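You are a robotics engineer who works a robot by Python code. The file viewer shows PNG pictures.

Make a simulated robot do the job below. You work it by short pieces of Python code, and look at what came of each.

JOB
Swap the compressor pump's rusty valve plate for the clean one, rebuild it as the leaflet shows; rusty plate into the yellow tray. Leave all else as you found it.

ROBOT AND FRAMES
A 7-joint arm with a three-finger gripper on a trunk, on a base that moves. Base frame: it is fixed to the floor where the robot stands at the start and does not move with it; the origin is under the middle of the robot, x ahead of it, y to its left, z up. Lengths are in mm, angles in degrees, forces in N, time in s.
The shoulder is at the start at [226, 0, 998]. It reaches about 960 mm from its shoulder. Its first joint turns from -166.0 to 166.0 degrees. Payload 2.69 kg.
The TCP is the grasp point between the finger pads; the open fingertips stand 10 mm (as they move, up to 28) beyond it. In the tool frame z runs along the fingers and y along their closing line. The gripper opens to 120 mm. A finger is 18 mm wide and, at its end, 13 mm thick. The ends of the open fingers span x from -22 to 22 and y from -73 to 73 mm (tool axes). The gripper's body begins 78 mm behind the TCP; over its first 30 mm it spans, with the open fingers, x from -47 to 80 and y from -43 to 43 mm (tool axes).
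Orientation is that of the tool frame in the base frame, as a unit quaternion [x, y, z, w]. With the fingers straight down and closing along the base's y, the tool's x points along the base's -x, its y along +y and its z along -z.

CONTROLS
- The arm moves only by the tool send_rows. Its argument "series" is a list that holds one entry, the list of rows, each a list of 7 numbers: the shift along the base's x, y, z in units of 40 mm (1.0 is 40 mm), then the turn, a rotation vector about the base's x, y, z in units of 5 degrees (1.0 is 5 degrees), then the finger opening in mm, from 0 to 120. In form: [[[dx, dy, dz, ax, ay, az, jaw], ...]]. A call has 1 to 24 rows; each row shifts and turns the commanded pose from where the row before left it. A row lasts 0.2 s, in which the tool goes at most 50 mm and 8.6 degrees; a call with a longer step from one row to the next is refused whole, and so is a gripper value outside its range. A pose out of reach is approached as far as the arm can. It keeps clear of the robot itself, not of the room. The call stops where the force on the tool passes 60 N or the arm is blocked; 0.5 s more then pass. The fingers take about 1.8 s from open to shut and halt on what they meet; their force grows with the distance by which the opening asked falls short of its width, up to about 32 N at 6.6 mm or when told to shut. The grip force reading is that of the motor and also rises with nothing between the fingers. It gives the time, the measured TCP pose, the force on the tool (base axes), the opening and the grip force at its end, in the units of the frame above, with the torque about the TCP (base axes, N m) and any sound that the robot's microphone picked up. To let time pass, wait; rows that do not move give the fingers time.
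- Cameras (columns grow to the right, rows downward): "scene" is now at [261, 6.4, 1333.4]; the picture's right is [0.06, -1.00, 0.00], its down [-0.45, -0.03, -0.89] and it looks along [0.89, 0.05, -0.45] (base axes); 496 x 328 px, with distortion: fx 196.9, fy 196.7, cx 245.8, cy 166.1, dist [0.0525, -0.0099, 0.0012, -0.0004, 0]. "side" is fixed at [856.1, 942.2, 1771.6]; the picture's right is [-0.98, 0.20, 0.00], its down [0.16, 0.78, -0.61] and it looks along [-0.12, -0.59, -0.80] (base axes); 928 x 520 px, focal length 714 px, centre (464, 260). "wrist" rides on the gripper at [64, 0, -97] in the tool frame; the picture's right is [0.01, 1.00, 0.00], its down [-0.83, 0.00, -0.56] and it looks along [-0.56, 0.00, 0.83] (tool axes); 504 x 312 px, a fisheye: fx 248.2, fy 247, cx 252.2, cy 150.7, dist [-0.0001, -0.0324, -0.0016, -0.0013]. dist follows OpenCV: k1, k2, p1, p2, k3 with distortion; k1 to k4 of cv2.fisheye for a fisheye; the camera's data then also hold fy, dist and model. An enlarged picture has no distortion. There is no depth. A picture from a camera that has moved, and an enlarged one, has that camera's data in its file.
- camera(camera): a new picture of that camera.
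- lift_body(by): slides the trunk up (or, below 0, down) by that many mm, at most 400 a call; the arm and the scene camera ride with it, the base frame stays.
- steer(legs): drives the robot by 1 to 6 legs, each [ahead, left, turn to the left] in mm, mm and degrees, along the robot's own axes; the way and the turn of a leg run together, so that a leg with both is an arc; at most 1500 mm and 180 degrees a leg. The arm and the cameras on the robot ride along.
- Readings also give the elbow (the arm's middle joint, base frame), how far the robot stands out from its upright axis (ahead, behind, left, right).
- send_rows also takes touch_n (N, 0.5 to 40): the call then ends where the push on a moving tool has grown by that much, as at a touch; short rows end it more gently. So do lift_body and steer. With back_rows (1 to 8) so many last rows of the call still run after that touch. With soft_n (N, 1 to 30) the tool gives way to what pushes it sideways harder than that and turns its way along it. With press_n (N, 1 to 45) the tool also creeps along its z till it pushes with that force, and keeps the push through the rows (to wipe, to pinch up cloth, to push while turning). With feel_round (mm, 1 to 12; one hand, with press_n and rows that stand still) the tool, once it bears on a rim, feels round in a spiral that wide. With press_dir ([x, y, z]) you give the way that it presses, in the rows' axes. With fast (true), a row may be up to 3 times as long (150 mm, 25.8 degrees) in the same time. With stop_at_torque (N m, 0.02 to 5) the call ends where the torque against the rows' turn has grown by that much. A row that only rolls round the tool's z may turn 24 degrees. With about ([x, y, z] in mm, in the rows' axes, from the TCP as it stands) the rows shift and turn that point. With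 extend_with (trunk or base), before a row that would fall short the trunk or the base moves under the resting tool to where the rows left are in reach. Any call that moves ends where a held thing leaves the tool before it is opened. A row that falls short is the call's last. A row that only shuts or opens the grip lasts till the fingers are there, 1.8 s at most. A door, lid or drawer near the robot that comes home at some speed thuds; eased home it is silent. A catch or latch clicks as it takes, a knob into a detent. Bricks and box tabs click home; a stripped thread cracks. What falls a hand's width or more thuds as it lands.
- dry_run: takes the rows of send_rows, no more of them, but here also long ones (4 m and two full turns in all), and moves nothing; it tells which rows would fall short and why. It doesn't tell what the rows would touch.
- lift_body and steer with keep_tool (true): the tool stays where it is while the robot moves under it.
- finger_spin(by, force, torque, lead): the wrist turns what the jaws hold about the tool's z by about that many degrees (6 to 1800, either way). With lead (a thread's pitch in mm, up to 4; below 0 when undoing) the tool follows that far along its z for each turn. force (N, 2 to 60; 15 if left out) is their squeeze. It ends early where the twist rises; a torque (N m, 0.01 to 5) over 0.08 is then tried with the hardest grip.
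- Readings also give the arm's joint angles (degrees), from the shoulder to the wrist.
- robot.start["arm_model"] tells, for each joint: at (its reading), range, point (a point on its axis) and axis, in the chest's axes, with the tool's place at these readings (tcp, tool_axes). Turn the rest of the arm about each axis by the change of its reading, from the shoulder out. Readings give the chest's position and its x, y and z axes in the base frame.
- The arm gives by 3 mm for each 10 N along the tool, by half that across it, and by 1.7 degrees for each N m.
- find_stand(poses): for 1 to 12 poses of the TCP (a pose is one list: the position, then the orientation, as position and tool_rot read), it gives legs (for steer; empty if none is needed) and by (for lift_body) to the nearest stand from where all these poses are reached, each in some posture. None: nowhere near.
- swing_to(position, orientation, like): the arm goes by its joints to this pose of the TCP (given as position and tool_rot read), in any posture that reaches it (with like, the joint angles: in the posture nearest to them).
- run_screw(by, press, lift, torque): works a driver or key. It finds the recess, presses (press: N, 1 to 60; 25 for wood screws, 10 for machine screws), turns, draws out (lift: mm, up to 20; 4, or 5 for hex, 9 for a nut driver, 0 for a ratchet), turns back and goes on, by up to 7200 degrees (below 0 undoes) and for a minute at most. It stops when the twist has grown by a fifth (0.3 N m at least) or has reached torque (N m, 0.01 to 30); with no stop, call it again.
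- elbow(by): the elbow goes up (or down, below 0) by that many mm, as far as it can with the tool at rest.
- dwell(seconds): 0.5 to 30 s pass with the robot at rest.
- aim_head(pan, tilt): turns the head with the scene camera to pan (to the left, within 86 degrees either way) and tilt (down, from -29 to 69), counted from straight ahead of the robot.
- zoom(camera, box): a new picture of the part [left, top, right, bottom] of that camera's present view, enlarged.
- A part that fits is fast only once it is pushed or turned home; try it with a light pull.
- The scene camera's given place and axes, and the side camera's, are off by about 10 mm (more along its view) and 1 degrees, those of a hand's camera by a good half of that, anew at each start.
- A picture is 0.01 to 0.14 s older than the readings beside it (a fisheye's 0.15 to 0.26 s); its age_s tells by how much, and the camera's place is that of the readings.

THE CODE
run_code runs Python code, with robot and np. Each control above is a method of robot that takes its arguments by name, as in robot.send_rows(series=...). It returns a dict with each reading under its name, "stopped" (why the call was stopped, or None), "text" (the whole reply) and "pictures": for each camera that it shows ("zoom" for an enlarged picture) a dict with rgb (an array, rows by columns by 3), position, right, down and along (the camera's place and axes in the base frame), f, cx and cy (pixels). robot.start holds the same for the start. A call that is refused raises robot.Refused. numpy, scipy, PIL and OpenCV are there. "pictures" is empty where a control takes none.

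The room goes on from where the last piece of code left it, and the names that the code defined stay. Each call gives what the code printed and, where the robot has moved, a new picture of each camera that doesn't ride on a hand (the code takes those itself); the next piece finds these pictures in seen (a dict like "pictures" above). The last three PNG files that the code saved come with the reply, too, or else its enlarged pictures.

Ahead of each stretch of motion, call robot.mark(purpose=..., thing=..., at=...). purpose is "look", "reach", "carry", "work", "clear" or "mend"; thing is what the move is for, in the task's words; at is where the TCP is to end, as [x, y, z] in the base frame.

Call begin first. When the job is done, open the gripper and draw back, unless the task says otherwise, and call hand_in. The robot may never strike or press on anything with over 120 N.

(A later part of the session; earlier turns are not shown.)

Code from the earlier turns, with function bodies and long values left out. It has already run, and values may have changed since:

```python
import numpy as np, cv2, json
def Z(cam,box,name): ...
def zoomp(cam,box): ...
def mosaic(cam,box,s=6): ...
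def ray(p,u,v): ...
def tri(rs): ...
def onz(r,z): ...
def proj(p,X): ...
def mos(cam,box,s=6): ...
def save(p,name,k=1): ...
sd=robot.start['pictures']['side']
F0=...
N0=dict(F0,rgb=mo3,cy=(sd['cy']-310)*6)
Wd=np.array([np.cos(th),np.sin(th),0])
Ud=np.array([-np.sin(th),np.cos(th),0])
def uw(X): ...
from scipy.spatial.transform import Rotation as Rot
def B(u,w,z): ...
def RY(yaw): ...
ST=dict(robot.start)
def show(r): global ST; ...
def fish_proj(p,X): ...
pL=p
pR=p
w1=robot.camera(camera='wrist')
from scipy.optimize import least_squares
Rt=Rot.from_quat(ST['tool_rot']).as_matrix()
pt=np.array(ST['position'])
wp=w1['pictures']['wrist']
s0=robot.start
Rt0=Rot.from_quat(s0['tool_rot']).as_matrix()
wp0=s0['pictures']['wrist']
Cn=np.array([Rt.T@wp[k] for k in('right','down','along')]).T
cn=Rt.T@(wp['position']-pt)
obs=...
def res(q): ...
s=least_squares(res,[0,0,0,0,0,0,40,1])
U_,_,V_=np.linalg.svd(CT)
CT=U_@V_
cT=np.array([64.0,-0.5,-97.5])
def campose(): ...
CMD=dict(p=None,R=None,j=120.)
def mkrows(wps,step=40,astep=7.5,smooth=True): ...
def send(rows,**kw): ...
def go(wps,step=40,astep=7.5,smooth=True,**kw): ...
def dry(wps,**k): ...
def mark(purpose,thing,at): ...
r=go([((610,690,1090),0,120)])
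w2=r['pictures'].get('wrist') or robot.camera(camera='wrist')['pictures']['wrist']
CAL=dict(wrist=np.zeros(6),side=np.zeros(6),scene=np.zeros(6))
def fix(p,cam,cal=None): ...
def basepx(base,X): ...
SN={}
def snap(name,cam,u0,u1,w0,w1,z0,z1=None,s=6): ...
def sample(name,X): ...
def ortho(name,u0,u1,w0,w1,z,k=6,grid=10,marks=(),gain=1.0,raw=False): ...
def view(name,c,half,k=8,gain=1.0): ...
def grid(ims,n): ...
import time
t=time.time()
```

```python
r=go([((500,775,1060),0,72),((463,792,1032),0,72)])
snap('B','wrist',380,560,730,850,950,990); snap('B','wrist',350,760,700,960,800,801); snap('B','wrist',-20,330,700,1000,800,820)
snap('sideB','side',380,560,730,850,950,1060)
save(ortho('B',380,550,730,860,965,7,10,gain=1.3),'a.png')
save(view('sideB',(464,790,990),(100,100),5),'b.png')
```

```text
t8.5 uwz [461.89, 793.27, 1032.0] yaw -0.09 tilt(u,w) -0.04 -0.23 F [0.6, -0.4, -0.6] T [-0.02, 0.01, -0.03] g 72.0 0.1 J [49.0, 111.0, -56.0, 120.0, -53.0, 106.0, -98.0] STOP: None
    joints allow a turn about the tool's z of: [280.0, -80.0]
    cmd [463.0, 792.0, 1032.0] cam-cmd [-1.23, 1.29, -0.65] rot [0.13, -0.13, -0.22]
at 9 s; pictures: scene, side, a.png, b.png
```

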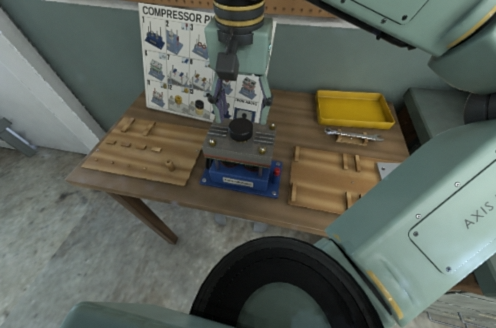

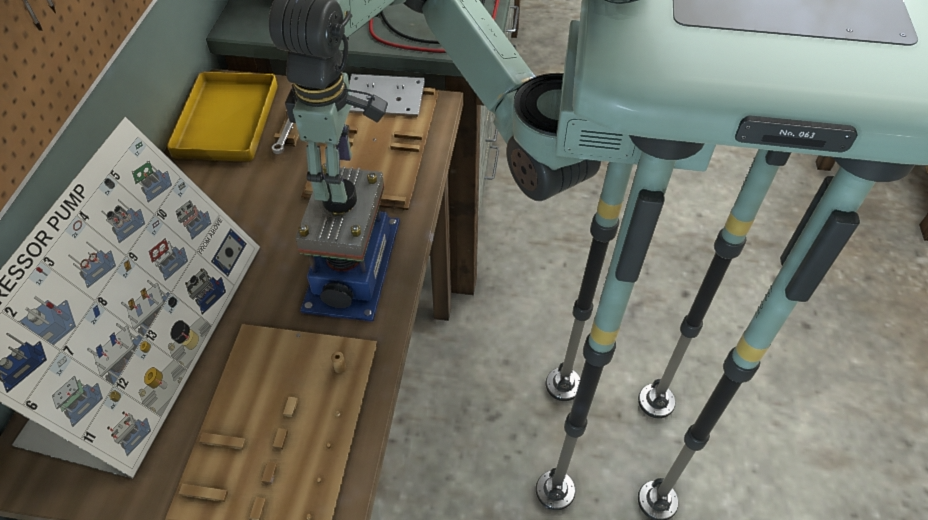

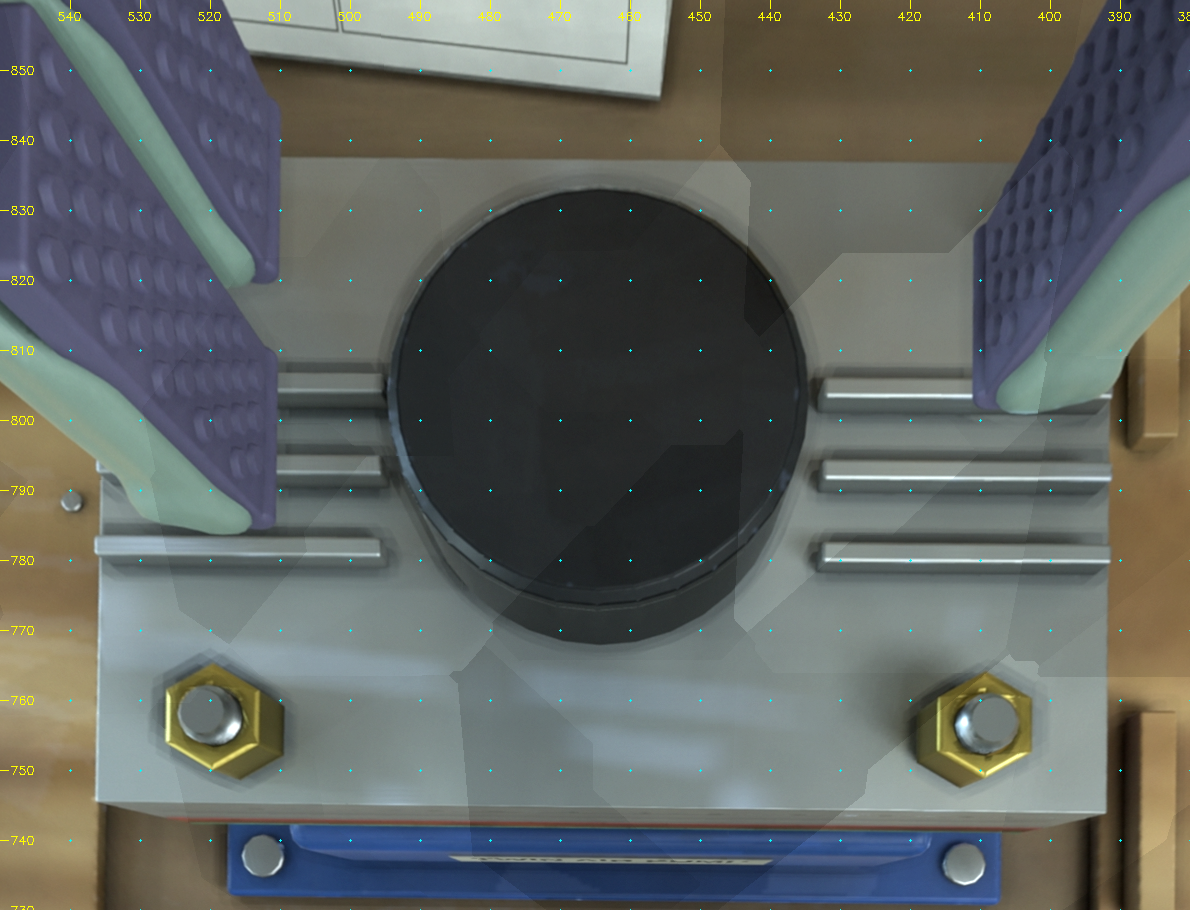

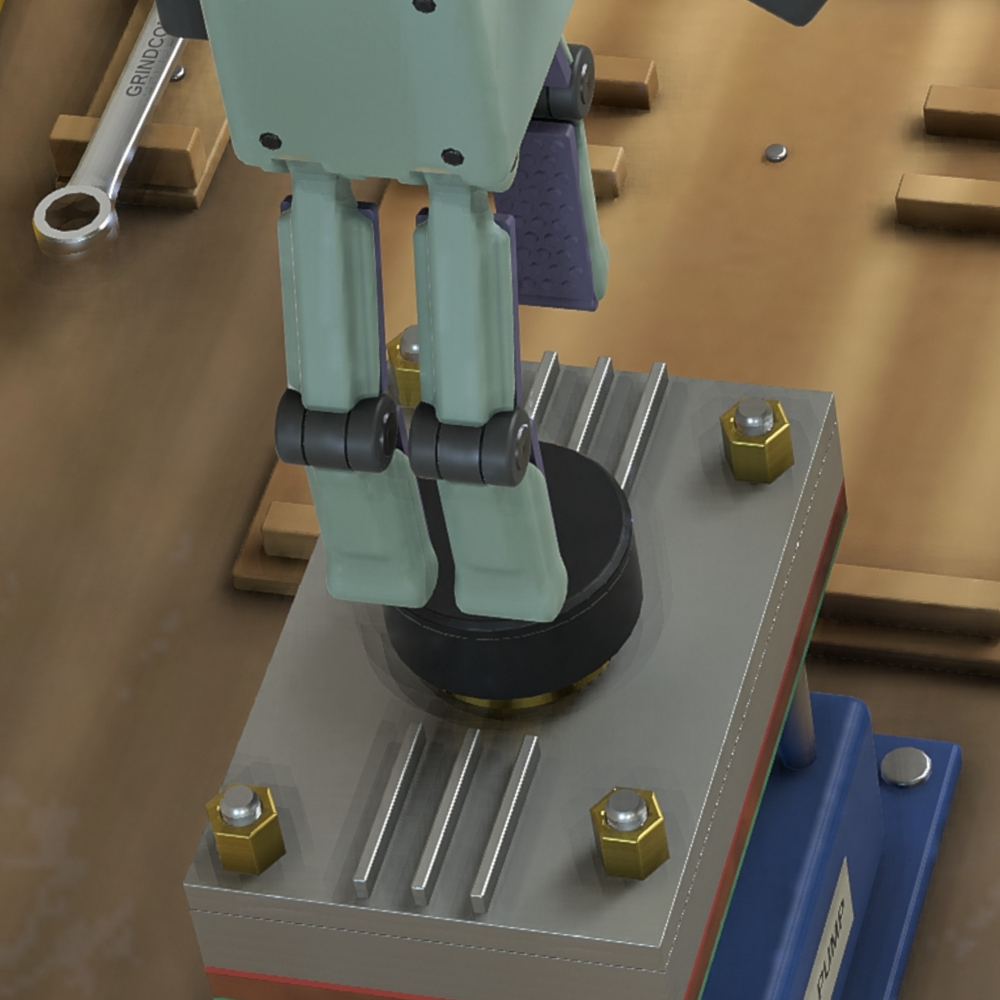

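```python
cT=np.array([64.0,-0.5,-97.1])
FE=dict(sFL=(519,756,965),sFR=(409,755,965),sRL=(529,832,965),hFL=(540,744,951),hFR=(388,742,951),bFL=(557,747,803),bFR=(365,744,803),scrL=(613,846,803),scrR=(160,822,803),tube=(664,767,835))
def crops(names,keys,half=9,k=10,fe=None):
    fe=FE if fe is None else fe
    ims=[]
    for n in names:
        for key in keys:
            u,w,z=fe[key]; im=ortho(n,u-half,u+half,w-half,w+half,z,k,raw=True)
            im=np.clip(im*(1.4 if SN[n]['cam']=='wrist' else 1.1),0,255).astype(np.uint8)
            c=int(half*k)
            for a in (0,1):
                cv2.line(im,(c,0) if a else (0,c),(c,12) if a else (12,c),(255,0,255),1); cv2.line(im,(c,2*c) if a else (2*c,c),(c,2*c-12) if a else (2*c-12,c),(255,0,255),1)
            cv2.circle(im,(c,c),1,(255,0,255),-1); cv2.putText(im,n+' '+key,(2,12),0,.4,(255,255,0),1); im[-1]=0; im[:,-1]=0
            ims.append(im)
    return grid(ims,len(keys))
snap('sceneB','scene',130,950,700,960,800,990)
save(crops(['A','B','side0','sceneB'],list(FE),half=9,k=10),'a.png')
```

```text
at 9 s; pictures: a.png
```

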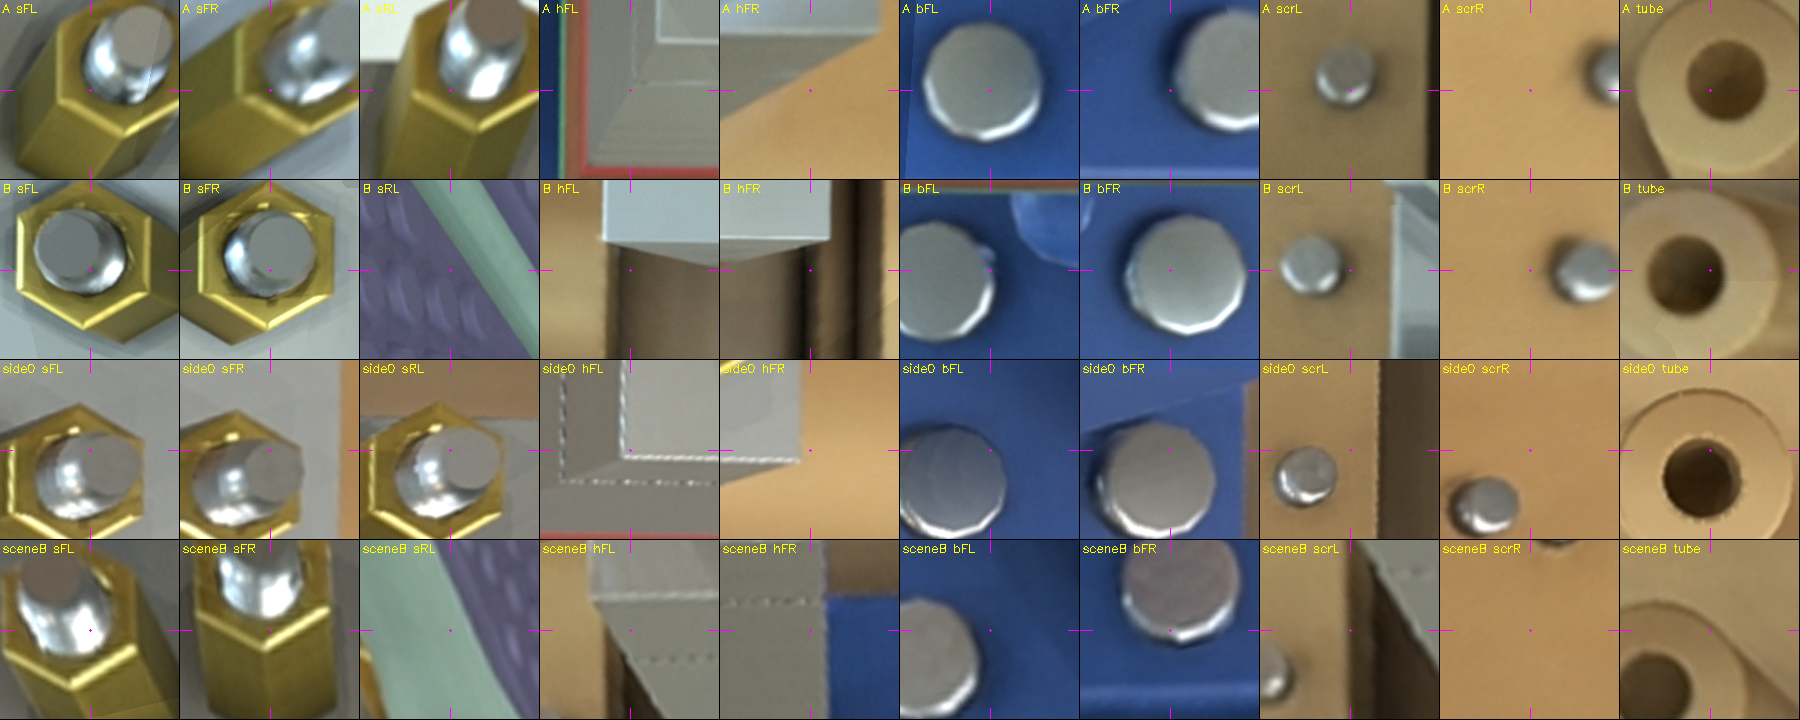

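```python
OBS=[]
def addray(n,key,X,sig=0.2):
    S=SN[n]; p=fix(S['base'],S['cam']); C=np.array([p['right'],p['down'],p['along']]).T
    d=C.T@(X-p['position']); OBS.append((n,key,d/np.linalg.norm(d),sig/np.linalg.norm(d)))
def addcrops(names,keys,pix,half=9,k=10,fe=None,sig=0.25):
    fe=FE if fe is None else fe; c=2*half*k
    for (x,y) in pix:
        n=names[int(y//c)]; key=keys[int(x//c)]; u,w,z=fe[key]
        addray(n,key,B(u+half-(x%c+.5)/k,w+half-(y%c+.5)/k,z),sig*(1 if SN[n]['cam']!='scene' else 1.5))
addcrops(['A','B','side0','sceneB'],list(FE),[(143,35),(338,33),(494,15),(658,41),(879,31),(982,78),(1236,63),(1344,71),(1727,80),
(69,242),(284,245),(603,240),(829,238),(933,279),(1189,272),(1310,263),(1590,269),(1686,275),
(110,466),(273,472),(471,457),(624,457),(799,461),(953,479),(1162,476),(1309,473),(1492,502),(1702,477),(50,570),(592,596),(921,653),(1182,577),(1655,690)])
PADS=[]
for p,(u,v),x,y,k in obs:
    d=np.array([(u/2-p['cx'])/p['f'],(v/2-p['cy'])/p['f'],1]); PADS.append((d/np.linalg.norm(d),x,y,k))
PT={}; DP={}; SAMEZ=[['sFL','sFR','sRL'],['hFL','hFR'],['bFL','bFR'],['scrL','scrR']]; FIXZ={}
def BA(verbose=True,padsig=0.8):
    keys=sorted({o[1] for o in OBS}); wn=sorted({o[0] for o in OBS if SN[o[0]]['cam']=='wrist'})
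    cams=['wrist','side','scene']
    def unpack(q):
        cal={c:q[6*i:6*i+6] for i,c in enumerate(cams)}; pts=dict(zip(keys,q[20:20+3*len(keys)].reshape(-1,3))); dp=dict(zip(wn,q[20+3*len(keys):].reshape(-1,6)))
        return cal,pts,dp
    def f(q):
        cal,pts,dp=unpack(q); o=[]; cache={}
        for n,key,d,sg in OBS:
            if n not in cache:
                S=SN[n]; p=fix(S['base'],S['cam'],cal[S['cam']]+(dp[n] if n in dp else 0)); cache[n]=(np.array([p['right'],p['down'],p['along']]),p['position'])
            C,c=cache[n]; v=C@(B(*pts[key])-c); o+=list((v/np.linalg.norm(v)-d)/sg)
        C=CT@Rot.from_rotvec(cal['wrist'][:3],degrees=True).as_matrix(); c=cT+CT@cal['wrist'][3:]
        for d,x,y,k in PADS:
            xc={9:0,-9:0,22:13,4:13,-4:-13,-22:-13}[x]
            v=C.T@(np.array([xc+(x-xc)*q[19],y,9.5-q[18]*k])-c); D=np.linalg.norm(v); o+=list((v/D-d)*D/padsig)
        o+=list(cal['wrist']/[.6,.6,.6,4,4,4])+list(cal['side']/[1,1,1,8,8,15])+list(cal['scene']/[1,1,1,8,8,15])
        for n in wn: o+=list(dp[n]/[.05,.05,.05,.3,.3,.3])
        for g in SAMEZ:
            g=[k for k in g if k in pts]
            o+=[(pts[k][2]-pts[g[0]][2])/.1 for k in g[1:]]
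        for k,(z,sg) in FIXZ.items(): o.append((pts[k][2]-z)/sg)
        return np.array(o)
    q0=np.r_[CAL['wrist'],CAL['side'],CAL['scene'],47,.93,np.array([PT.get(k,FE[k]) for k in keys],float).ravel(),np.zeros(6*len(wn))]
    s=least_squares(f,q0,loss='soft_l1',f_scale=2)
    cal,pts,dp=unpack(s.x); CAL.update({k:v.copy() for k,v in cal.items()}); PT.update(pts); DP.update(dp)
    sd_=np.sqrt(np.diag(np.linalg.pinv(s.jac.T@s.jac)))
    if verbose:
        for c in cams: print(c,np.round(cal[c],2).tolist())
        print('wrist sd',np.round(sd_[:6],2).tolist(),'cam in tool',np.round(cT+CT@cal['wrist'][3:],2).tolist())
        for i,k in enumerate(keys): print(k,np.round(pts[k],2).tolist(),np.round(sd_[20+3*i:23+3*i],2).tolist())
        for n in wn: print(n,np.round(dp[n],2).tolist())
        e=np.linalg.norm(s.fun[:3*len(OBS)].reshape(-1,3),axis=1); print('rms',np.sqrt((e**2).mean()).round(2),[(OBS[i][0],OBS[i][1],round(e[i],1)) for i in np.argsort(-e)[:5]])
        print('pads',np.round(np.linalg.norm(s.fun[3*len(OBS):3*len(OBS)+3*len(PADS)].reshape(-1,3),axis=1),1))
BA()
```

```text
wrist [-0.31, 0.44, 0.06, -0.52, -0.34, 3.91]
side [0.26, -0.08, -0.34, -5.79, 0.95, 9.71]
scene [0.5, 0.72, 1.42, -6.78, 1.74, 14.94]
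wrist sd [0.24, 0.12, 0.15, 0.42, 0.58, 0.64] cam in tool [62.1, -1.01, -93.66]
bFL [561.33, 748.82, 810.54] [0.66, 1.22, 1.29]
bFR [368.4, 747.4, 810.55] [0.94, 1.1, 1.29]
hFL [540.5, 748.89, 954.36] [0.46, 0.7, 0.92]
hFR [389.88, 747.68, 954.37] [0.71, 0.69, 0.92]
sFL [518.7, 759.74, 970.08] [0.45, 0.65, 0.89]
sFR [411.39, 758.88, 970.06] [0.63, 0.65, 0.9]
sRL [529.06, 835.28, 970.07] [0.52, 0.91, 0.9]
scrL [616.1, 847.56, 807.72] [0.71, 1.42, 1.35]
scrR [165.46, 824.11, 807.72] [1.93, 1.32, 1.35]
tube [663.37, 768.51, 839.94] [0.73, 1.27, 1.24]
A [0.01, -0.02, -0.0, -0.02, 0.06, -0.12]
B [-0.02, 0.02, -0.0, 0.01, -0.06, 0.1]
rms 0.53 [('A', 'sFR', np.float64(1.4)), ('B', 'sFL', np.float64(0.9)), ('B', 'sFR', np.float64(0.9)), ('A', 'sFL', np.float64(0.8)), ('sceneB', 'sFL', np.float64(0.7))]
pads [0.6 0.8 0.7 0.9 0.4 0.9 0.3 0.9 0.5 0.8 0.8 1.4]
at 9 s; pictures: none, as the robot has not moved
```

```python
def tool_of(name):
    p=SN[name]['base']; C=np.array([p['right'],p['down'],p['along']]).T
    R=Rot.from_matrix(C@CT.T); return np.array(p['position'])-R.apply(cT),R
def padview(name,y,x0=-30,x1=30,z0=-5,z1=40,k=10):
    P,R=tool_of(name); M=R.as_matrix()
    xs=x0+(np.arange(int((x1-x0)*k))+.5)/k; zs=z0+(np.arange(int((z1-z0)*k))+.5)/k; XX,ZZ=np.meshgrid(xs,zs)
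    im=sample(name,P+XX[...,None]*M[:,0]+y*M[:,1]+ZZ[...,None]*M[:,2]); im=np.clip(im*1.5,0,255).astype(np.uint8)
    for z in range(int(np.ceil(z0/5)*5),int(z1),5):
        yy=int((z-z0)*k); cv2.line(im,(0,yy),(10,yy),(255,255,0),1); cv2.putText(im,str(z),(12,yy+4),0,.4,(255,255,0),1)
        for x in range(int(np.ceil(x0/5)*5),int(x1),5): cv2.circle(im,(int((x-x0)*k),yy),1,(0,255,255) if x else (255,0,0),-1)
    return im
def lines(v,segs,col=(255,0,255)):
    im=v['rgb']
    for s in segs:
        pts=np.array([proj(v,B(*x)) for x in s]); cv2.polylines(im,[np.round((pts-.5)*16).astype(np.int32)],False,col,1,cv2.LINE_AA,4)
    return v
def circ(u,w,z,r,n=48,a0=0): return [(u+r*np.cos(a),w+r*np.sin(a),z) for a in np.linspace(0,2*np.pi,n+1)+np.radians(a0)]
snap('B','wrist',400,525,760,830,1000,1010)
save(grid([padview('B',-36),padview('B',36)],2),'a.png')
PC=np.array([465.1,797.1]); PY=-0.46
vs=[lines(view(n,(465,797,975),45,7,g),[circ(*PC,985,26),circ(*PC,962,26)]) for n,g in(('B',1.5),('sceneB',1.2),('side0',1.2))]
save(grid(vs,3),'b.png')
```

```text
at 9 s; pictures: a.png, b.png
```

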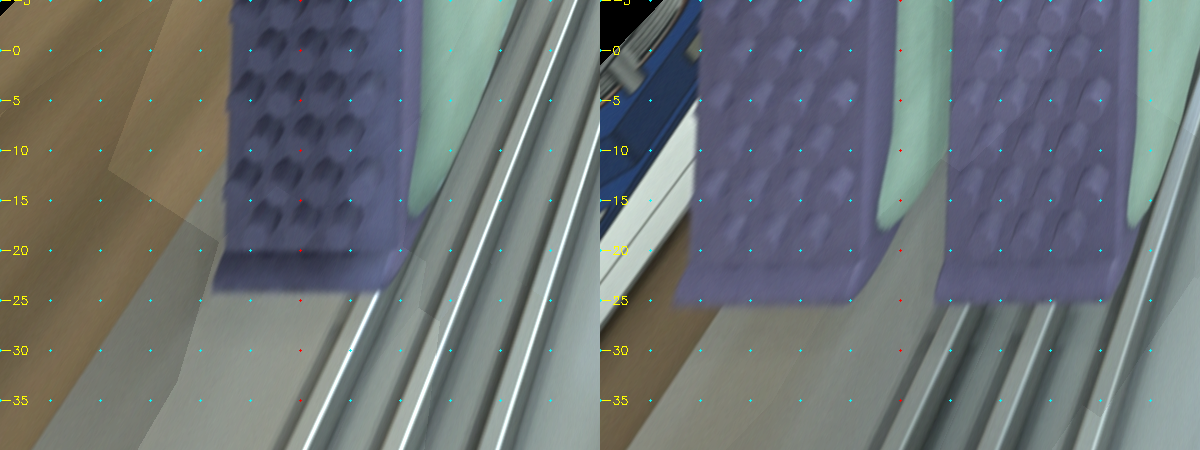

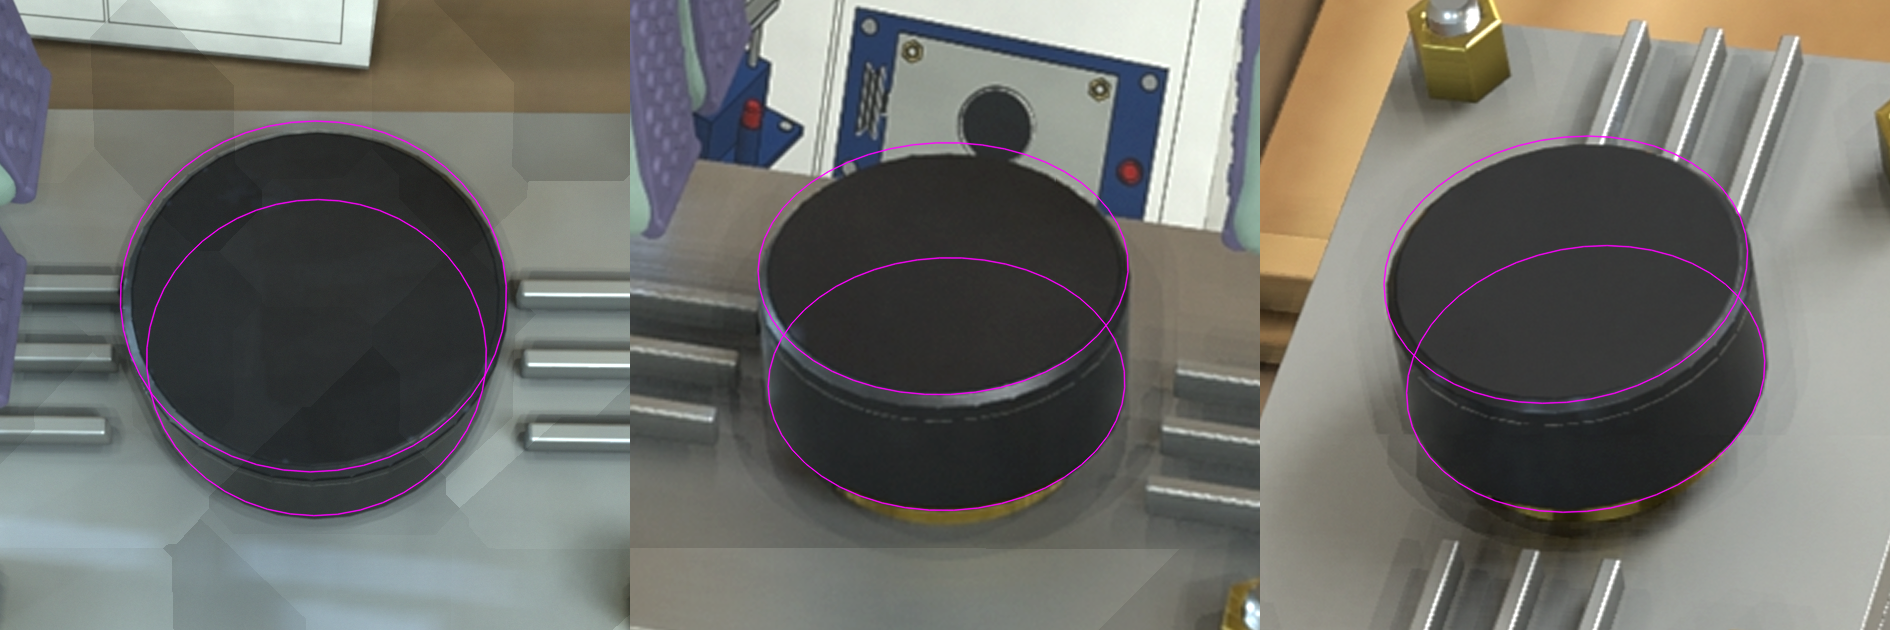

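```python
def tipz(j): return 28-62*(1-np.sqrt(1-((j/2-16.3)/62)**2))
HIST=[]
def send(rows,**kw):
    rows=[[float(x) for x in r] for r in rows]
    r=robot.send_rows(series=[rows],**kw)
    for x in rows:
        CMD['p']=CMD['p']+np.array(x[:3])*40; CMD['R']=Rot.from_rotvec(np.array(x[3:6])*5,degrees=True)*CMD['R']
    CMD['j']=rows[-1][6]
    return after(r)
def after(r):
    show(r); cp,cR=campose(); mp=(cp+np.array(r['position']))/2
    print('    cam',np.round(uw(cp),2).tolist(),'mean-cmd',np.round(uw(mp-CMD['p']),2).tolist(),'rot-cmd',np.round(uw((cR*CMD['R'].inv()).as_rotvec(degrees=True)),2).tolist())
    HIST.append((CMD['p'].copy(),cp,np.array(r['position']),CMD['R'],cR,r))
    CMD['p']=mp; CMD['R']=cR
    return r
def jaw(j,n=1,**kw): return send([[0,0,0,0,0,0,j]]*n,**kw)
def here(): return uw(CMD['p'])
cp,cR=campose(); CMD['p']=(cp+np.array(ST['position']))/2; CMD['R']=cR
r=go([((465.1,797.1,1012),PY,66),((465.1,797.1,992),PY,66)],step=12)
r=jaw(44)
```

```text
t10.0 uwz [465.38, 796.41, 992.8] yaw -0.09 tilt(u,w) -0.04 -0.23 F [0.6, -0.5, 0.0] T [-0.01, -0.01, -0.01] g 66.0 0.0 J [49.0, 108.0, -60.0, 123.0, -57.0, 103.0, -97.0] STOP: None
    joints allow a turn about the tool's z of: [280.0, -80.0]
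    cam [464.84, 796.3, 993.74] mean-cmd [0.01, -0.75, 1.27] rot-cmd [0.14, -0.08, 0.29]
t11.2 uwz [465.64, 796.54, 992.7] yaw -0.20 tilt(u,w) -0.15 -0.21 F [-0.4, -0.8, 0.9] T [0.0, -0.01, -0.01] g 52.0 31.2 J [49.0, 108.0, -60.0, 123.0, -57.0, 103.0, -97.0] STOP: None
    mean force: [0.22, 0.23, 0.09] | joints allow a turn about the tool's z of: [280.0, -80.0]
    cam [465.13, 796.37, 993.75] mean-cmd [0.27, 0.1, -0.05] rot-cmd [-0.01, -0.03, -0.1]
at 11 s; pictures: scene, side
```

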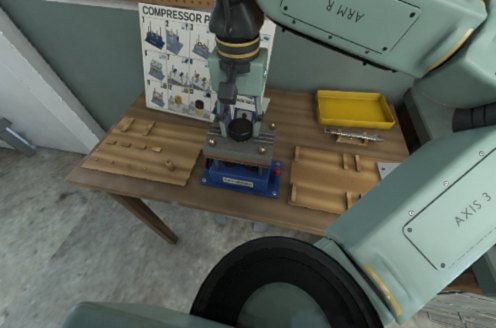

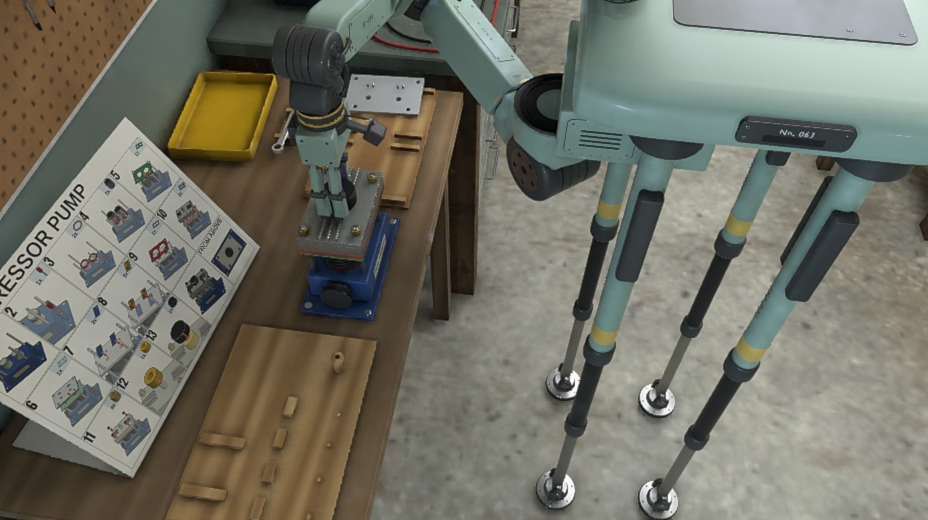

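```python
REC={}
REC['cover_on']=(here(),CMD['R'])
mark('work','filter cover',(465.3,796.5,1020))
h=here()
r=go([((h[0],h[1],h[2]+27),None,44)],step=4.5,smooth=False,touch_n=22)
snap('C','wrist',420,510,760,830,955,1015); snap('sceneC','scene',420,510,760,830,955,1015)
save(grid([view('C',(465,797,985),50,6,1.5),view('sceneC',(465,797,985),50,6,1.3)],2),'a.png')
```

```text
t12.8 uwz [465.51, 795.53, 1020.4] yaw -0.09 tilt(u,w) 0.00 0.00 F [-0.4, 0.4, -0.1] T [0.0, 0.0, 0.0] g 52.0 31.0 J [48.0, 110.0, -57.0, 120.0, -55.0, 106.0, -98.0] STOP: None
    joints allow a turn about the tool's z of: [280.0, -80.0] | heard: pop
    cam [465.53, 795.91, 1019.12] mean-cmd [0.13, -0.74, -0.47] rot-cmd [0.03, 0.04, 0.04]
at 13 s; pictures: scene, side, a.png
```

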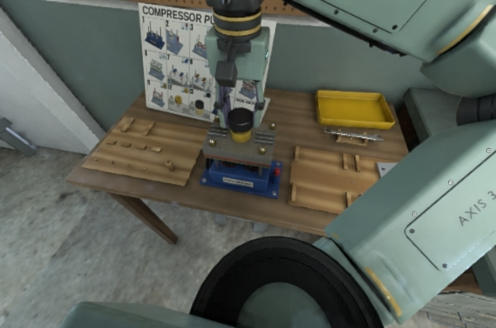

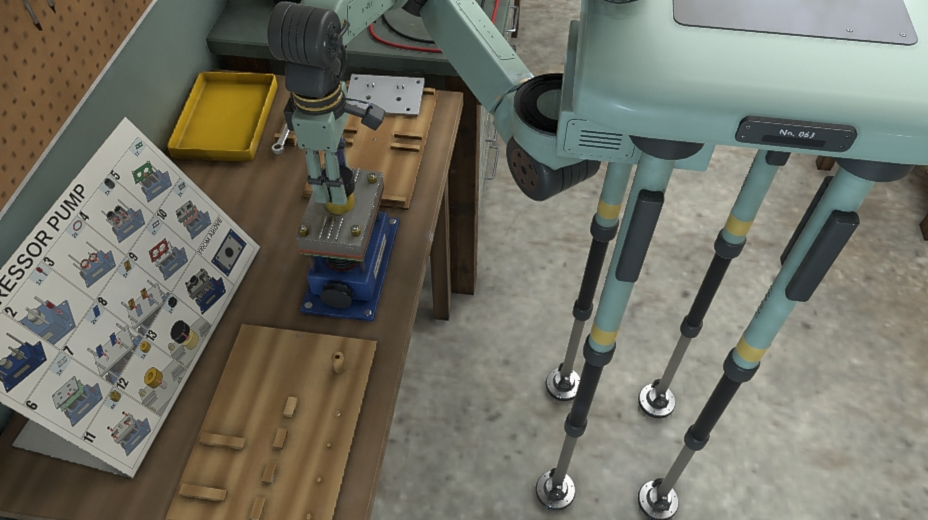

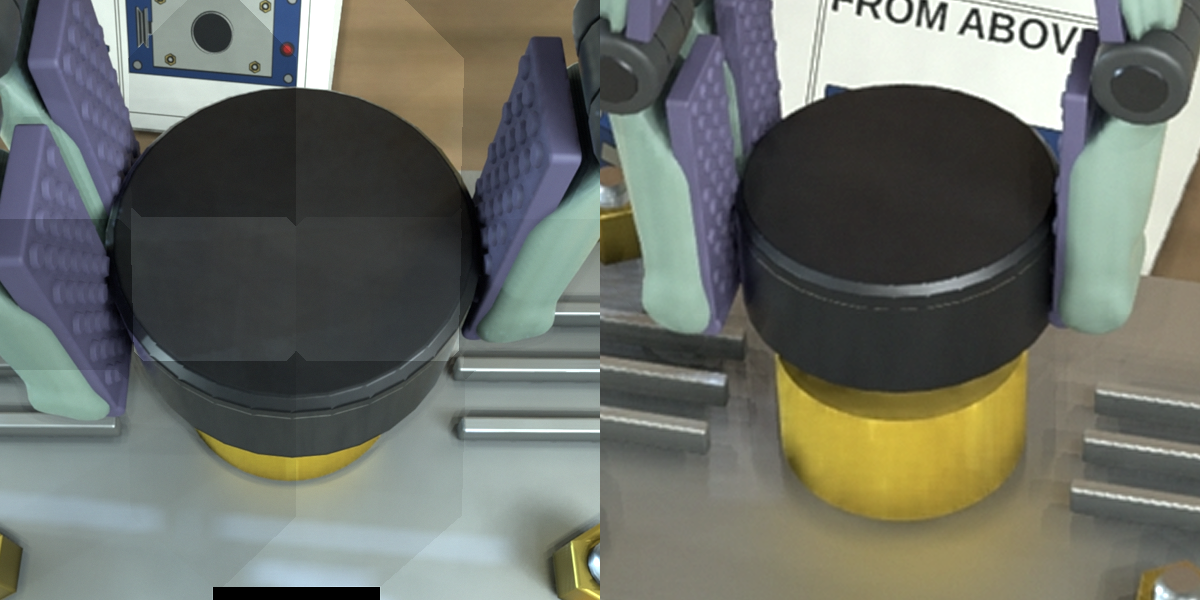

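```python
mark('carry','filter cover',(660,895,838))
r=go([((590,850,1022),0,44),((660,895,950),0,44),((660,895,846),0,44,35)])
r=go([((660,895,832),0,44)],step=2,smooth=False,touch_n=3)
```

```text
t15.7 uwz [659.43, 895.67, 845.2] yaw -0.20 tilt(u,w) 0.06 0.34 F [0.0, 0.4, 0.0] T [0.0, 0.01, -0.02] g 52.0 31.1 J [15.0, 104.0, -90.0, 100.0, -76.0, 87.0, -95.0] STOP: None
    joints allow a turn about the tool's z of: [270.0, -70.0]
    cam [660.16, 895.79, 844.1] mean-cmd [-0.21, 0.73, -1.35] rot-cmd [-0.35, 0.03, -0.24]
t17.7 uwz [660.71, 894.18, 835.8] yaw 0.27 tilt(u,w) -0.26 -0.19 F [0.5, 0.2, 0.5] T [0.01, 0.01, -0.02] g 52.0 31.1 J [14.0, 104.0, -91.0, 100.0, -77.0, 87.0, -95.0] STOP: stopped in row 7: the force on the tool changed by as much as was asked; the commanded pose now lies on the row's line, as far along as the tool got
    joints allow a turn about the tool's z of: [270.0, -70.0] | stopped in row 7: the force on the tool changed by as much as was asked; the commanded pose now lies on the row's line, as far along as the tool got
    cam [658.9, 894.73, 836.53] mean-cmd [-0.19, -0.55, 4.17] rot-cmd [0.15, -0.1, 0.22]
at 18 s; pictures: scene, side
```

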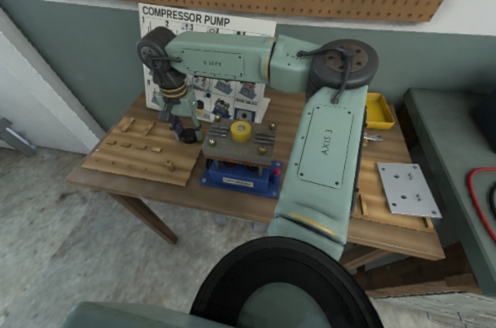

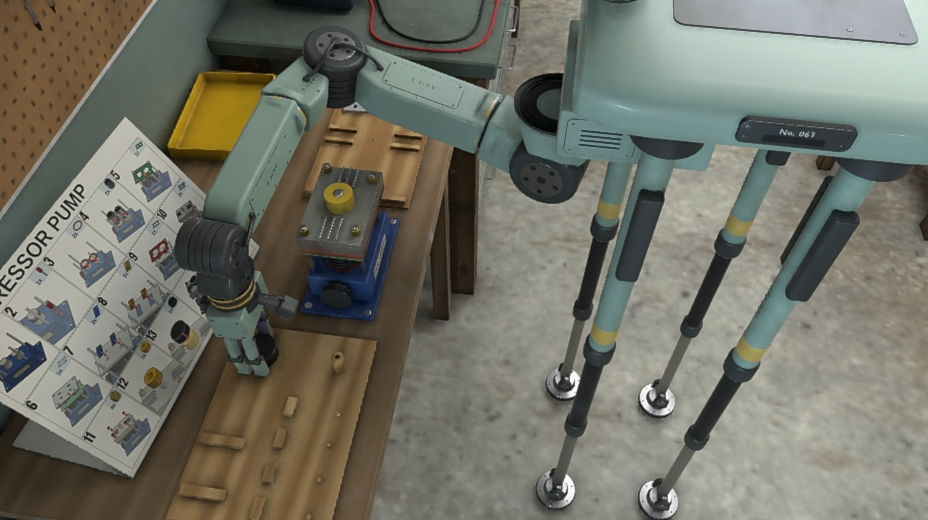

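```python
pB,RB=tool_of('B'); 
prev_p=(pB+B(461.89,793.27,1032.0))/2; prev_R=RB
cum_p=B(463,792,1032); cum_R=RY(0)
pA,RA=tool_of('A')
print('A',uw(pA-B(610,690,1090)),np.array([610.28,691.1,1090.3])-[610,690,1090],np.round(uw((RA*RY(0).inv()).as_rotvec(degrees=True)),2).tolist())
print('B',uw(pB-cum_p),np.array([461.89,793.27,1032.0])-uw(cum_p),np.round(uw((RB*RY(0).inv()).as_rotvec(degrees=True)),2).tolist())
for c,cp,rp,cR,camR,r in HIST:
    cum_p=cum_p+c-prev_p; cum_R=cR*prev_R.inv()*cum_R
    prev_p=(cp+rp)/2; prev_R=camR
    print(uw(cum_p),uw(cp-cum_p),uw(rp-cum_p),np.round(uw((camR*cum_R.inv()).as_rotvec(degrees=True)),2).tolist(),np.round(uw((Rot.from_quat(r['tool_rot'])*cum_R.inv()).as_rotvec(degrees=True)),2).tolist(),'cumR',np.round(uw((cum_R*RY(0).inv()).as_rotvec(degrees=True)),2).tolist(),r['chest position'],r['robot x, y, heading'])
```

```text
A [-0.1  0.2 -0.1] [0.3 1.1 0.3] [0.15, 0.01, -0.23]
B [-1.2  1.3 -0.2] [-1.1  1.3  0. ] [0.13, -0.13, -0.22]
[466.3 795.8 992.1] [-1.4  0.5  1.6] [-0.9  0.6  0.7] [0.27, -0.21, 0.07] [0.36, -0.16, 0.15] cumR [-0.13, 0.13, -0.24] [478.5, 221.5, 997.5] [360.0, 262.3, -19.3]
[466.3 795.8 992.1] [-1.1  0.6  1.6] [-0.6  0.7  0.6] [0.27, -0.23, -0.03] [0.34, -0.28, 0.04] cumR [-0.13, 0.13, -0.24] [478.5, 221.6, 997.5] [360.0, 262.3, -19.3]
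[ 466.3  795.8 1019.1] [-0.7  0.1 -0. ] [-0.8 -0.3  1.3] [0.3, -0.19, 0.02] [0.13, -0.13, 0.15] cumR [-0.13, 0.13, -0.24] [478.5, 221.6, 997.5] [360.0, 262.3, -19.3]
[660.8 895.1 845.4] [-0.6  0.7 -1.3] [-1.3  0.6 -0.2] [-0.06, -0.16, -0.22] [-0.04, -0.14, -0.19] cumR [-0.3, 0.19, -0.01] [478.5, 221.5, 998.0] [360.0, 262.3, -19.3]
[661.  894.4 832.7] [-2.1  0.4  3.8] [-0.2 -0.2  3.1] [0.09, -0.25, -0.0] [0.13, -0.42, 0.05] cumR [0.06, 0.16, 0.22] [478.5, 221.5, 997.9] [360.0, 262.3, -19.3]
at 18 s; pictures: none, as the robot has not moved
```

```python
h=uw(cum_p)+[-0.9,0.5,0]; h[2]=836.2
CMD['p']=B(*h); CMD['R']=Rot.from_rotvec(B(0.15,-0.18,-0.03),degrees=True)*cum_R
KF=dict(P=np.diag([.2**2,.2**2,.35**2]),r=0.05**2)
def after(r,lost=None,lostR=False):
    show(r); cp,cR=campose(); mp=(cp+np.array(r['position']))/2
    F=np.array(r.get('mean force',r['wrist_force']),float)
    defl=F*[.15,.15,.3]*(np.abs(F)>1.5)
    e=mp-defl-CMD['p']
    er=((cR*CMD['R'].inv()).as_rotvec(degrees=True)+(Rot.from_quat(r['tool_rot'])*CMD['R'].inv()).as_rotvec(degrees=True))/2
    if lost is not None:
        KF['P']=KF['P']+(np.eye(3)*1e4 if isinstance(lost,str) else 1e4*np.outer(lost,lost)/(lost@lost))
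    fresh=not HIST or np.linalg.norm(HIST[-1][2]-np.array(r['position']))>0.8 or lost is not None
    if fresh:
        KF['P']=KF['P']+np.eye(3)*.02**2
        Rm=np.eye(3)*(.38**2+(0.1*np.linalg.norm(F))**2*(np.linalg.norm(F)>1.5))
        K=KF['P']@np.linalg.inv(KF['P']+Rm); CMD['p']=CMD['p']+K@e; KF['P']=(np.eye(3)-K)@KF['P']
        if np.linalg.norm(r['torque'])<0.12 or lostR:
            KF['r']+=.005**2; g=KF['r']/(KF['r']+.11**2); G=np.ones(3)*g; KF['r']*=1-g
            if lostR: G[2]=1
            CMD['R']=Rot.from_rotvec(er*G,degrees=True)*CMD['R']
    print('    est',np.round(uw(CMD['p']),2).tolist(),'rot',np.round(uw((CMD['R']*RY(0).inv()).as_rotvec(degrees=True)),2).tolist(),'resid',np.round(uw(e),1).tolist(),np.round(uw(er),2).tolist())
    HIST.append((CMD['p'].copy(),cp,np.array(r['position']),CMD['R'],cR,r))
    return r
def show(r):
    global ST
    ST=r
    print('t%.1f'%r['time_s'],'read',np.round(uw(np.array(r['position'])),1).tolist(),'F',np.round(uw(np.array(r['wrist_force'])),1).tolist(),'T',np.round(uw(np.array(r['torque'])),2).tolist(),'g',r['grip_width'],r['grip_force'],'J',np.round(r['joint angles']).astype(int).tolist())
    ex=[l for l in r['text'].split('\n') if not l.startswith(('time_s','position','tool_rot','wrist_force','torque:','grip_width','grip_force','joint angles','elbow','trunk travel','robot x','stands out','chest','head pan','joints allow'))]
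    if ex: print('   ',' | '.join(ex))
    return r
def send(rows,**kw):
    rows=[[float(x) for x in r] for r in rows]
    r=robot.send_rows(series=[rows],**kw)
    for x in rows:
        CMD['p']=CMD['p']+np.array(x[:3])*40; CMD['R']=Rot.from_rotvec(np.array(x[3:6])*5,degrees=True)*CMD['R']
    CMD['j']=rows[-1][6]; lost=None; D=np.array(rows)[:,:3]; lostR=False
    if r['stopped']:
        d=D.sum(0); straight=np.linalg.norm(d)>1e-6 and np.linalg.norm(np.cross(D,d/np.linalg.norm(d)),axis=1).max()<0.005
        lost=d if straight and 'as much as was asked' in r['stopped'] else 'all'
        lostR=np.abs(np.array(rows)[:,3:6]).sum()>0.05
    if 'press_n' in kw and lost is None: lost=CMD['R'].apply([0,0,1.])
    if 'soft_n' in kw or 'feel_round' in kw: lost='all'
    return after(r,lost,lostR)
def dz(d,step=2,j=None,**kw):
    n=int(np.ceil(abs(d)/step)); return send([[0,0,d/n/40,0,0,0,CMD['j'] if j is None else j]]*n,**kw)
REC['cover_off']=(here(),CMD['R'])
snap('D','wrist',590,900,715,860,805,815)
snap('sideD','side',400,540,740,850,950,990); snap('sceneD','scene',400,540,740,850,950,990)
vs=[lines(view(n,(465,797,970),40,7,g),[circ(*PC,975,20),circ(*PC,954.4,20),circ(*PC,975,7)]) for n,g in(('sceneD',1.2),('sideD',1.2))]
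save(grid(vs,2),'b.png')
save(ortho('D',590,900,715,860,812,4,20,gain=1.3),'a.png')
```

```text
at 18 s; pictures: b.png, a.png
```

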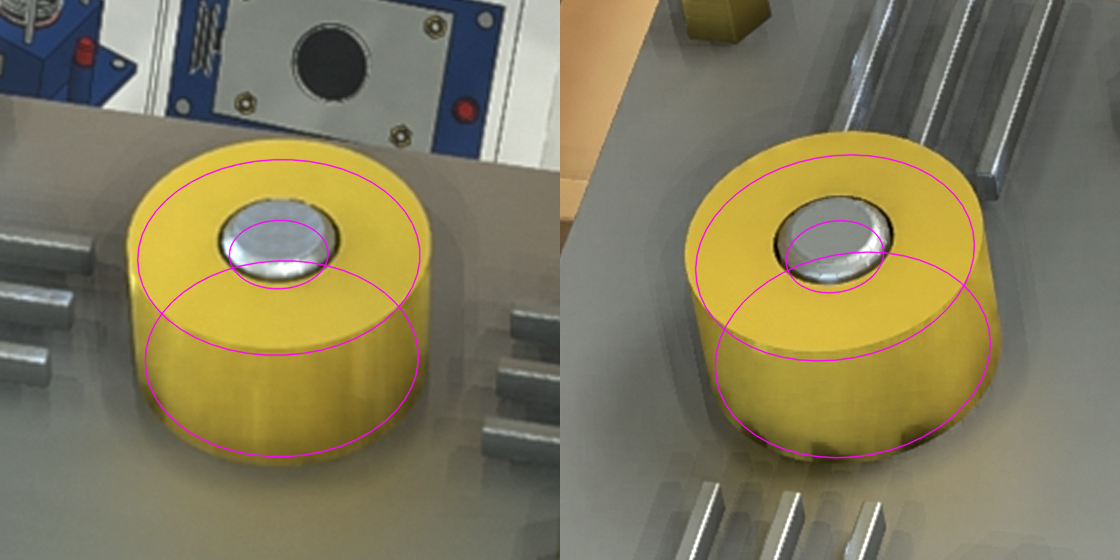

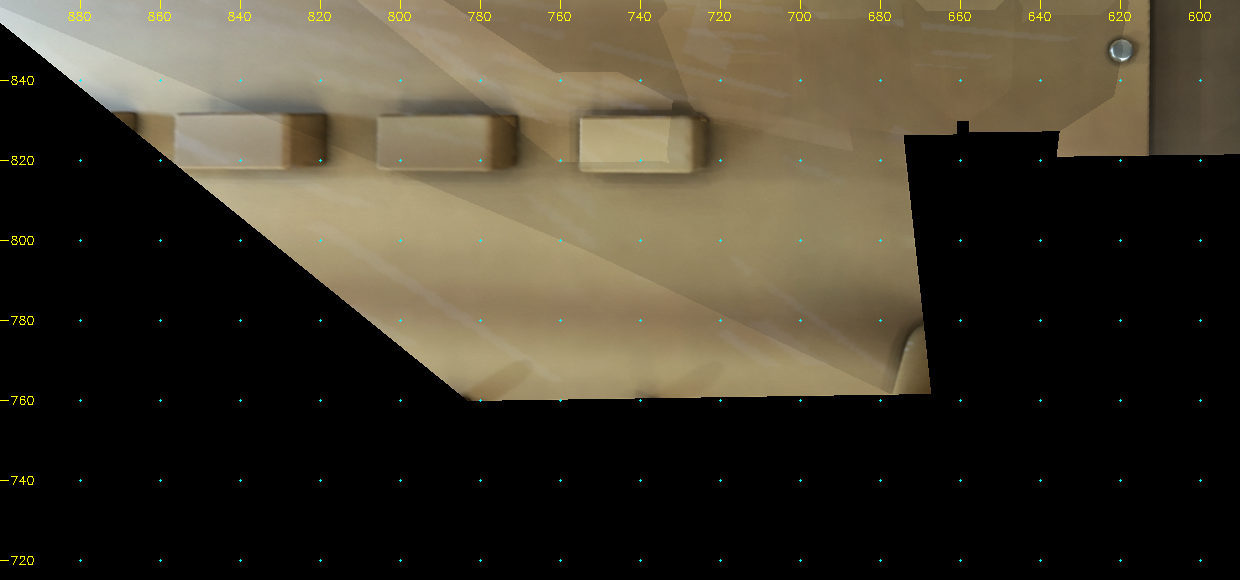

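```python
mark('clear','filter cover',(660,895,890))
r=jaw(64)
mark('reach','yellow filter',(465.1,797.1,990))
h=here()
r=go([((h[0],h[1],900),0,64,32),((600,855,1022),PY,60),((465.1,797.1,1026),PY,58),((465.1,797.1,990),PY,58,14)])
r=jaw(38)
```

```text
t18.5 read [660.7, 894.2, 835.8] F [-0.4, 0.1, 0.1] T [0.01, 0.01, 0.0] g 63.6 0.1 J [14, 104, -91, 100, -77, 87, -95]
    mean force: [0.02, -0.34, 0.12]
    est [660.06, 894.87, 836.2] rot [0.21, -0.02, 0.19] resid [-0.3, -0.4, -0.0] [-0.04, -0.16, 0.05]
t21.8 read [464.4, 797.6, 988.5] F [0.8, -0.8, 0.0] T [0.02, 0.0, 0.0] g 58.4 0.2 J [50, 108, -60, 124, -58, 103, -97]
    est [464.84, 797.18, 989.17] rot [-0.05, 0.05, -0.46] resid [-1.2, 0.4, -1.8] [-0.29, 0.27, 0.01]
t22.6 read [464.9, 797.6, 988.5] F [-0.1, 0.8, 0.7] T [0.0, 0.01, 0.01] g 42.3 14.4 J [50, 108, -60, 124, -58, 103, -97]
    mean force: [0.0, 0.21, 0.1]
    est [464.84, 797.18, 989.17] rot [-0.05, 0.05, -0.46] resid [-0.4, 0.4, -0.9] [-0.24, 0.26, 0.01]
at 23 s; pictures: scene, side
```

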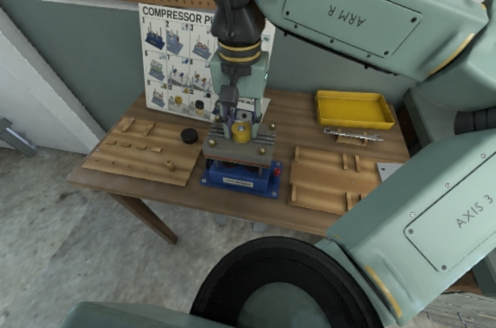

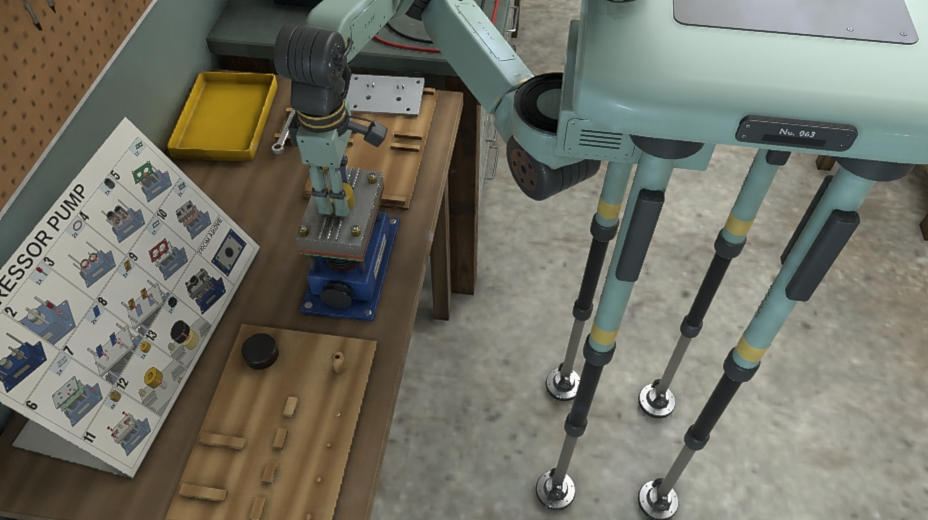

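```python
REC['filter_on']=(here(),CMD['R'])
mark('carry','yellow filter',(660,828,840))
r=dz(30,5,touch_n=12)
if not r['stopped']:
    r=go([((590,825,1024),0,38),((660,828,950),0,38),((660,828,846),0,38,35)])
    r=dz(-12,2,touch_n=2.5)
    REC['filter_off']=(here(),CMD['R'])
```

```text
t24.2 read [465.0, 797.5, 1018.6] F [-1.2, -0.4, -0.4] T [0.05, -0.03, -0.02] g 42.3 14.4 J [49, 110, -57, 121, -55, 105, -98]
    est [464.75, 797.1, 1019.21] rot [-0.09, 0.08, -0.46] resid [-0.5, -0.5, 0.1] [-0.26, 0.25, 0.01]
t26.5 read [652.5, 828.9, 954.7] F [0.4, -0.4, -0.4] T [0.01, -0.0, 0.01] g 37.7 0.0 J [17, 111, -76, 106, -66, 96, -88]
    stopped in row 10: the held thing left the tool; the commanded pose is now the measured one
    est [651.26, 828.83, 955.07] rot [-0.03, -0.0, 0.01] resid [-8.7, 0.8, 109.1] [-0.23, -0.03, 0.01]
t28.1 read [651.2, 827.9, 942.7] F [-0.0, 0.2, 0.1] T [-0.01, 0.0, 0.0] g 37.9 0.1 J [17, 110, -77, 107, -67, 96, -88]
    est [651.21, 828.48, 943.01] rot [-0.04, -0.0, 0.01] resid [-0.1, -0.7, -0.1] [-0.07, 0.02, -0.01]
at 28 s; pictures: scene, side
```

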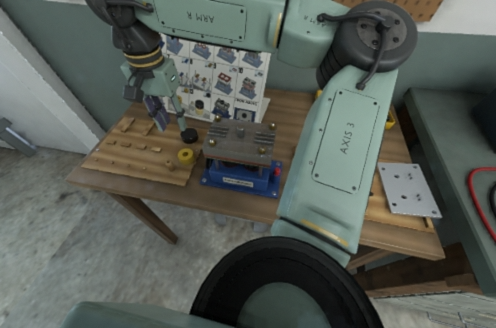

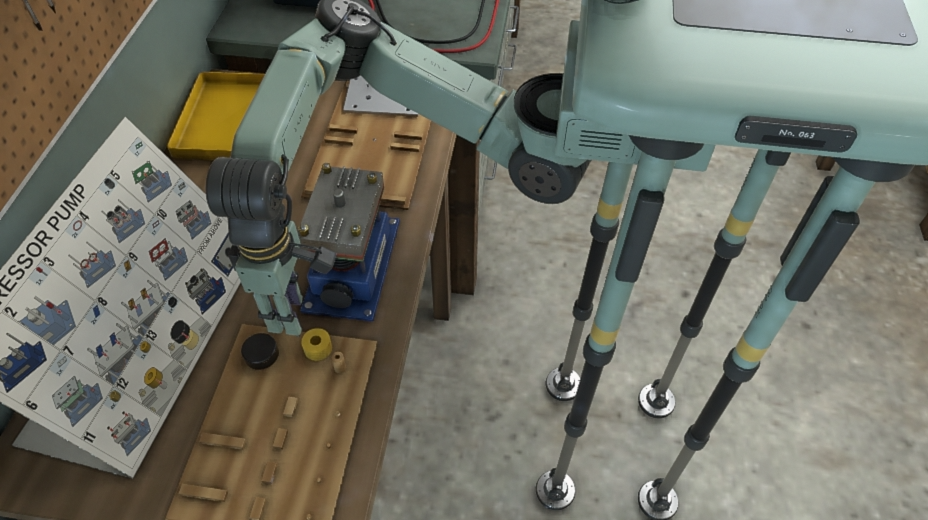

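```python
snap('E','wrist',590,900,715,930,805,830)
snap('sideE','side',600,700,740,930,805,840); snap('sideE2','side',400,540,740,850,950,990)
save(ortho('E',590,900,715,930,828,4,20,gain=1.3),'a.png')
save(grid([view('sideE',(645,820,820),70,5,1.2),view('sideE2',(465,797,965),70,5,1.2)],2),'b.png')
```

```text
at 28 s; pictures: a.png, b.png
```

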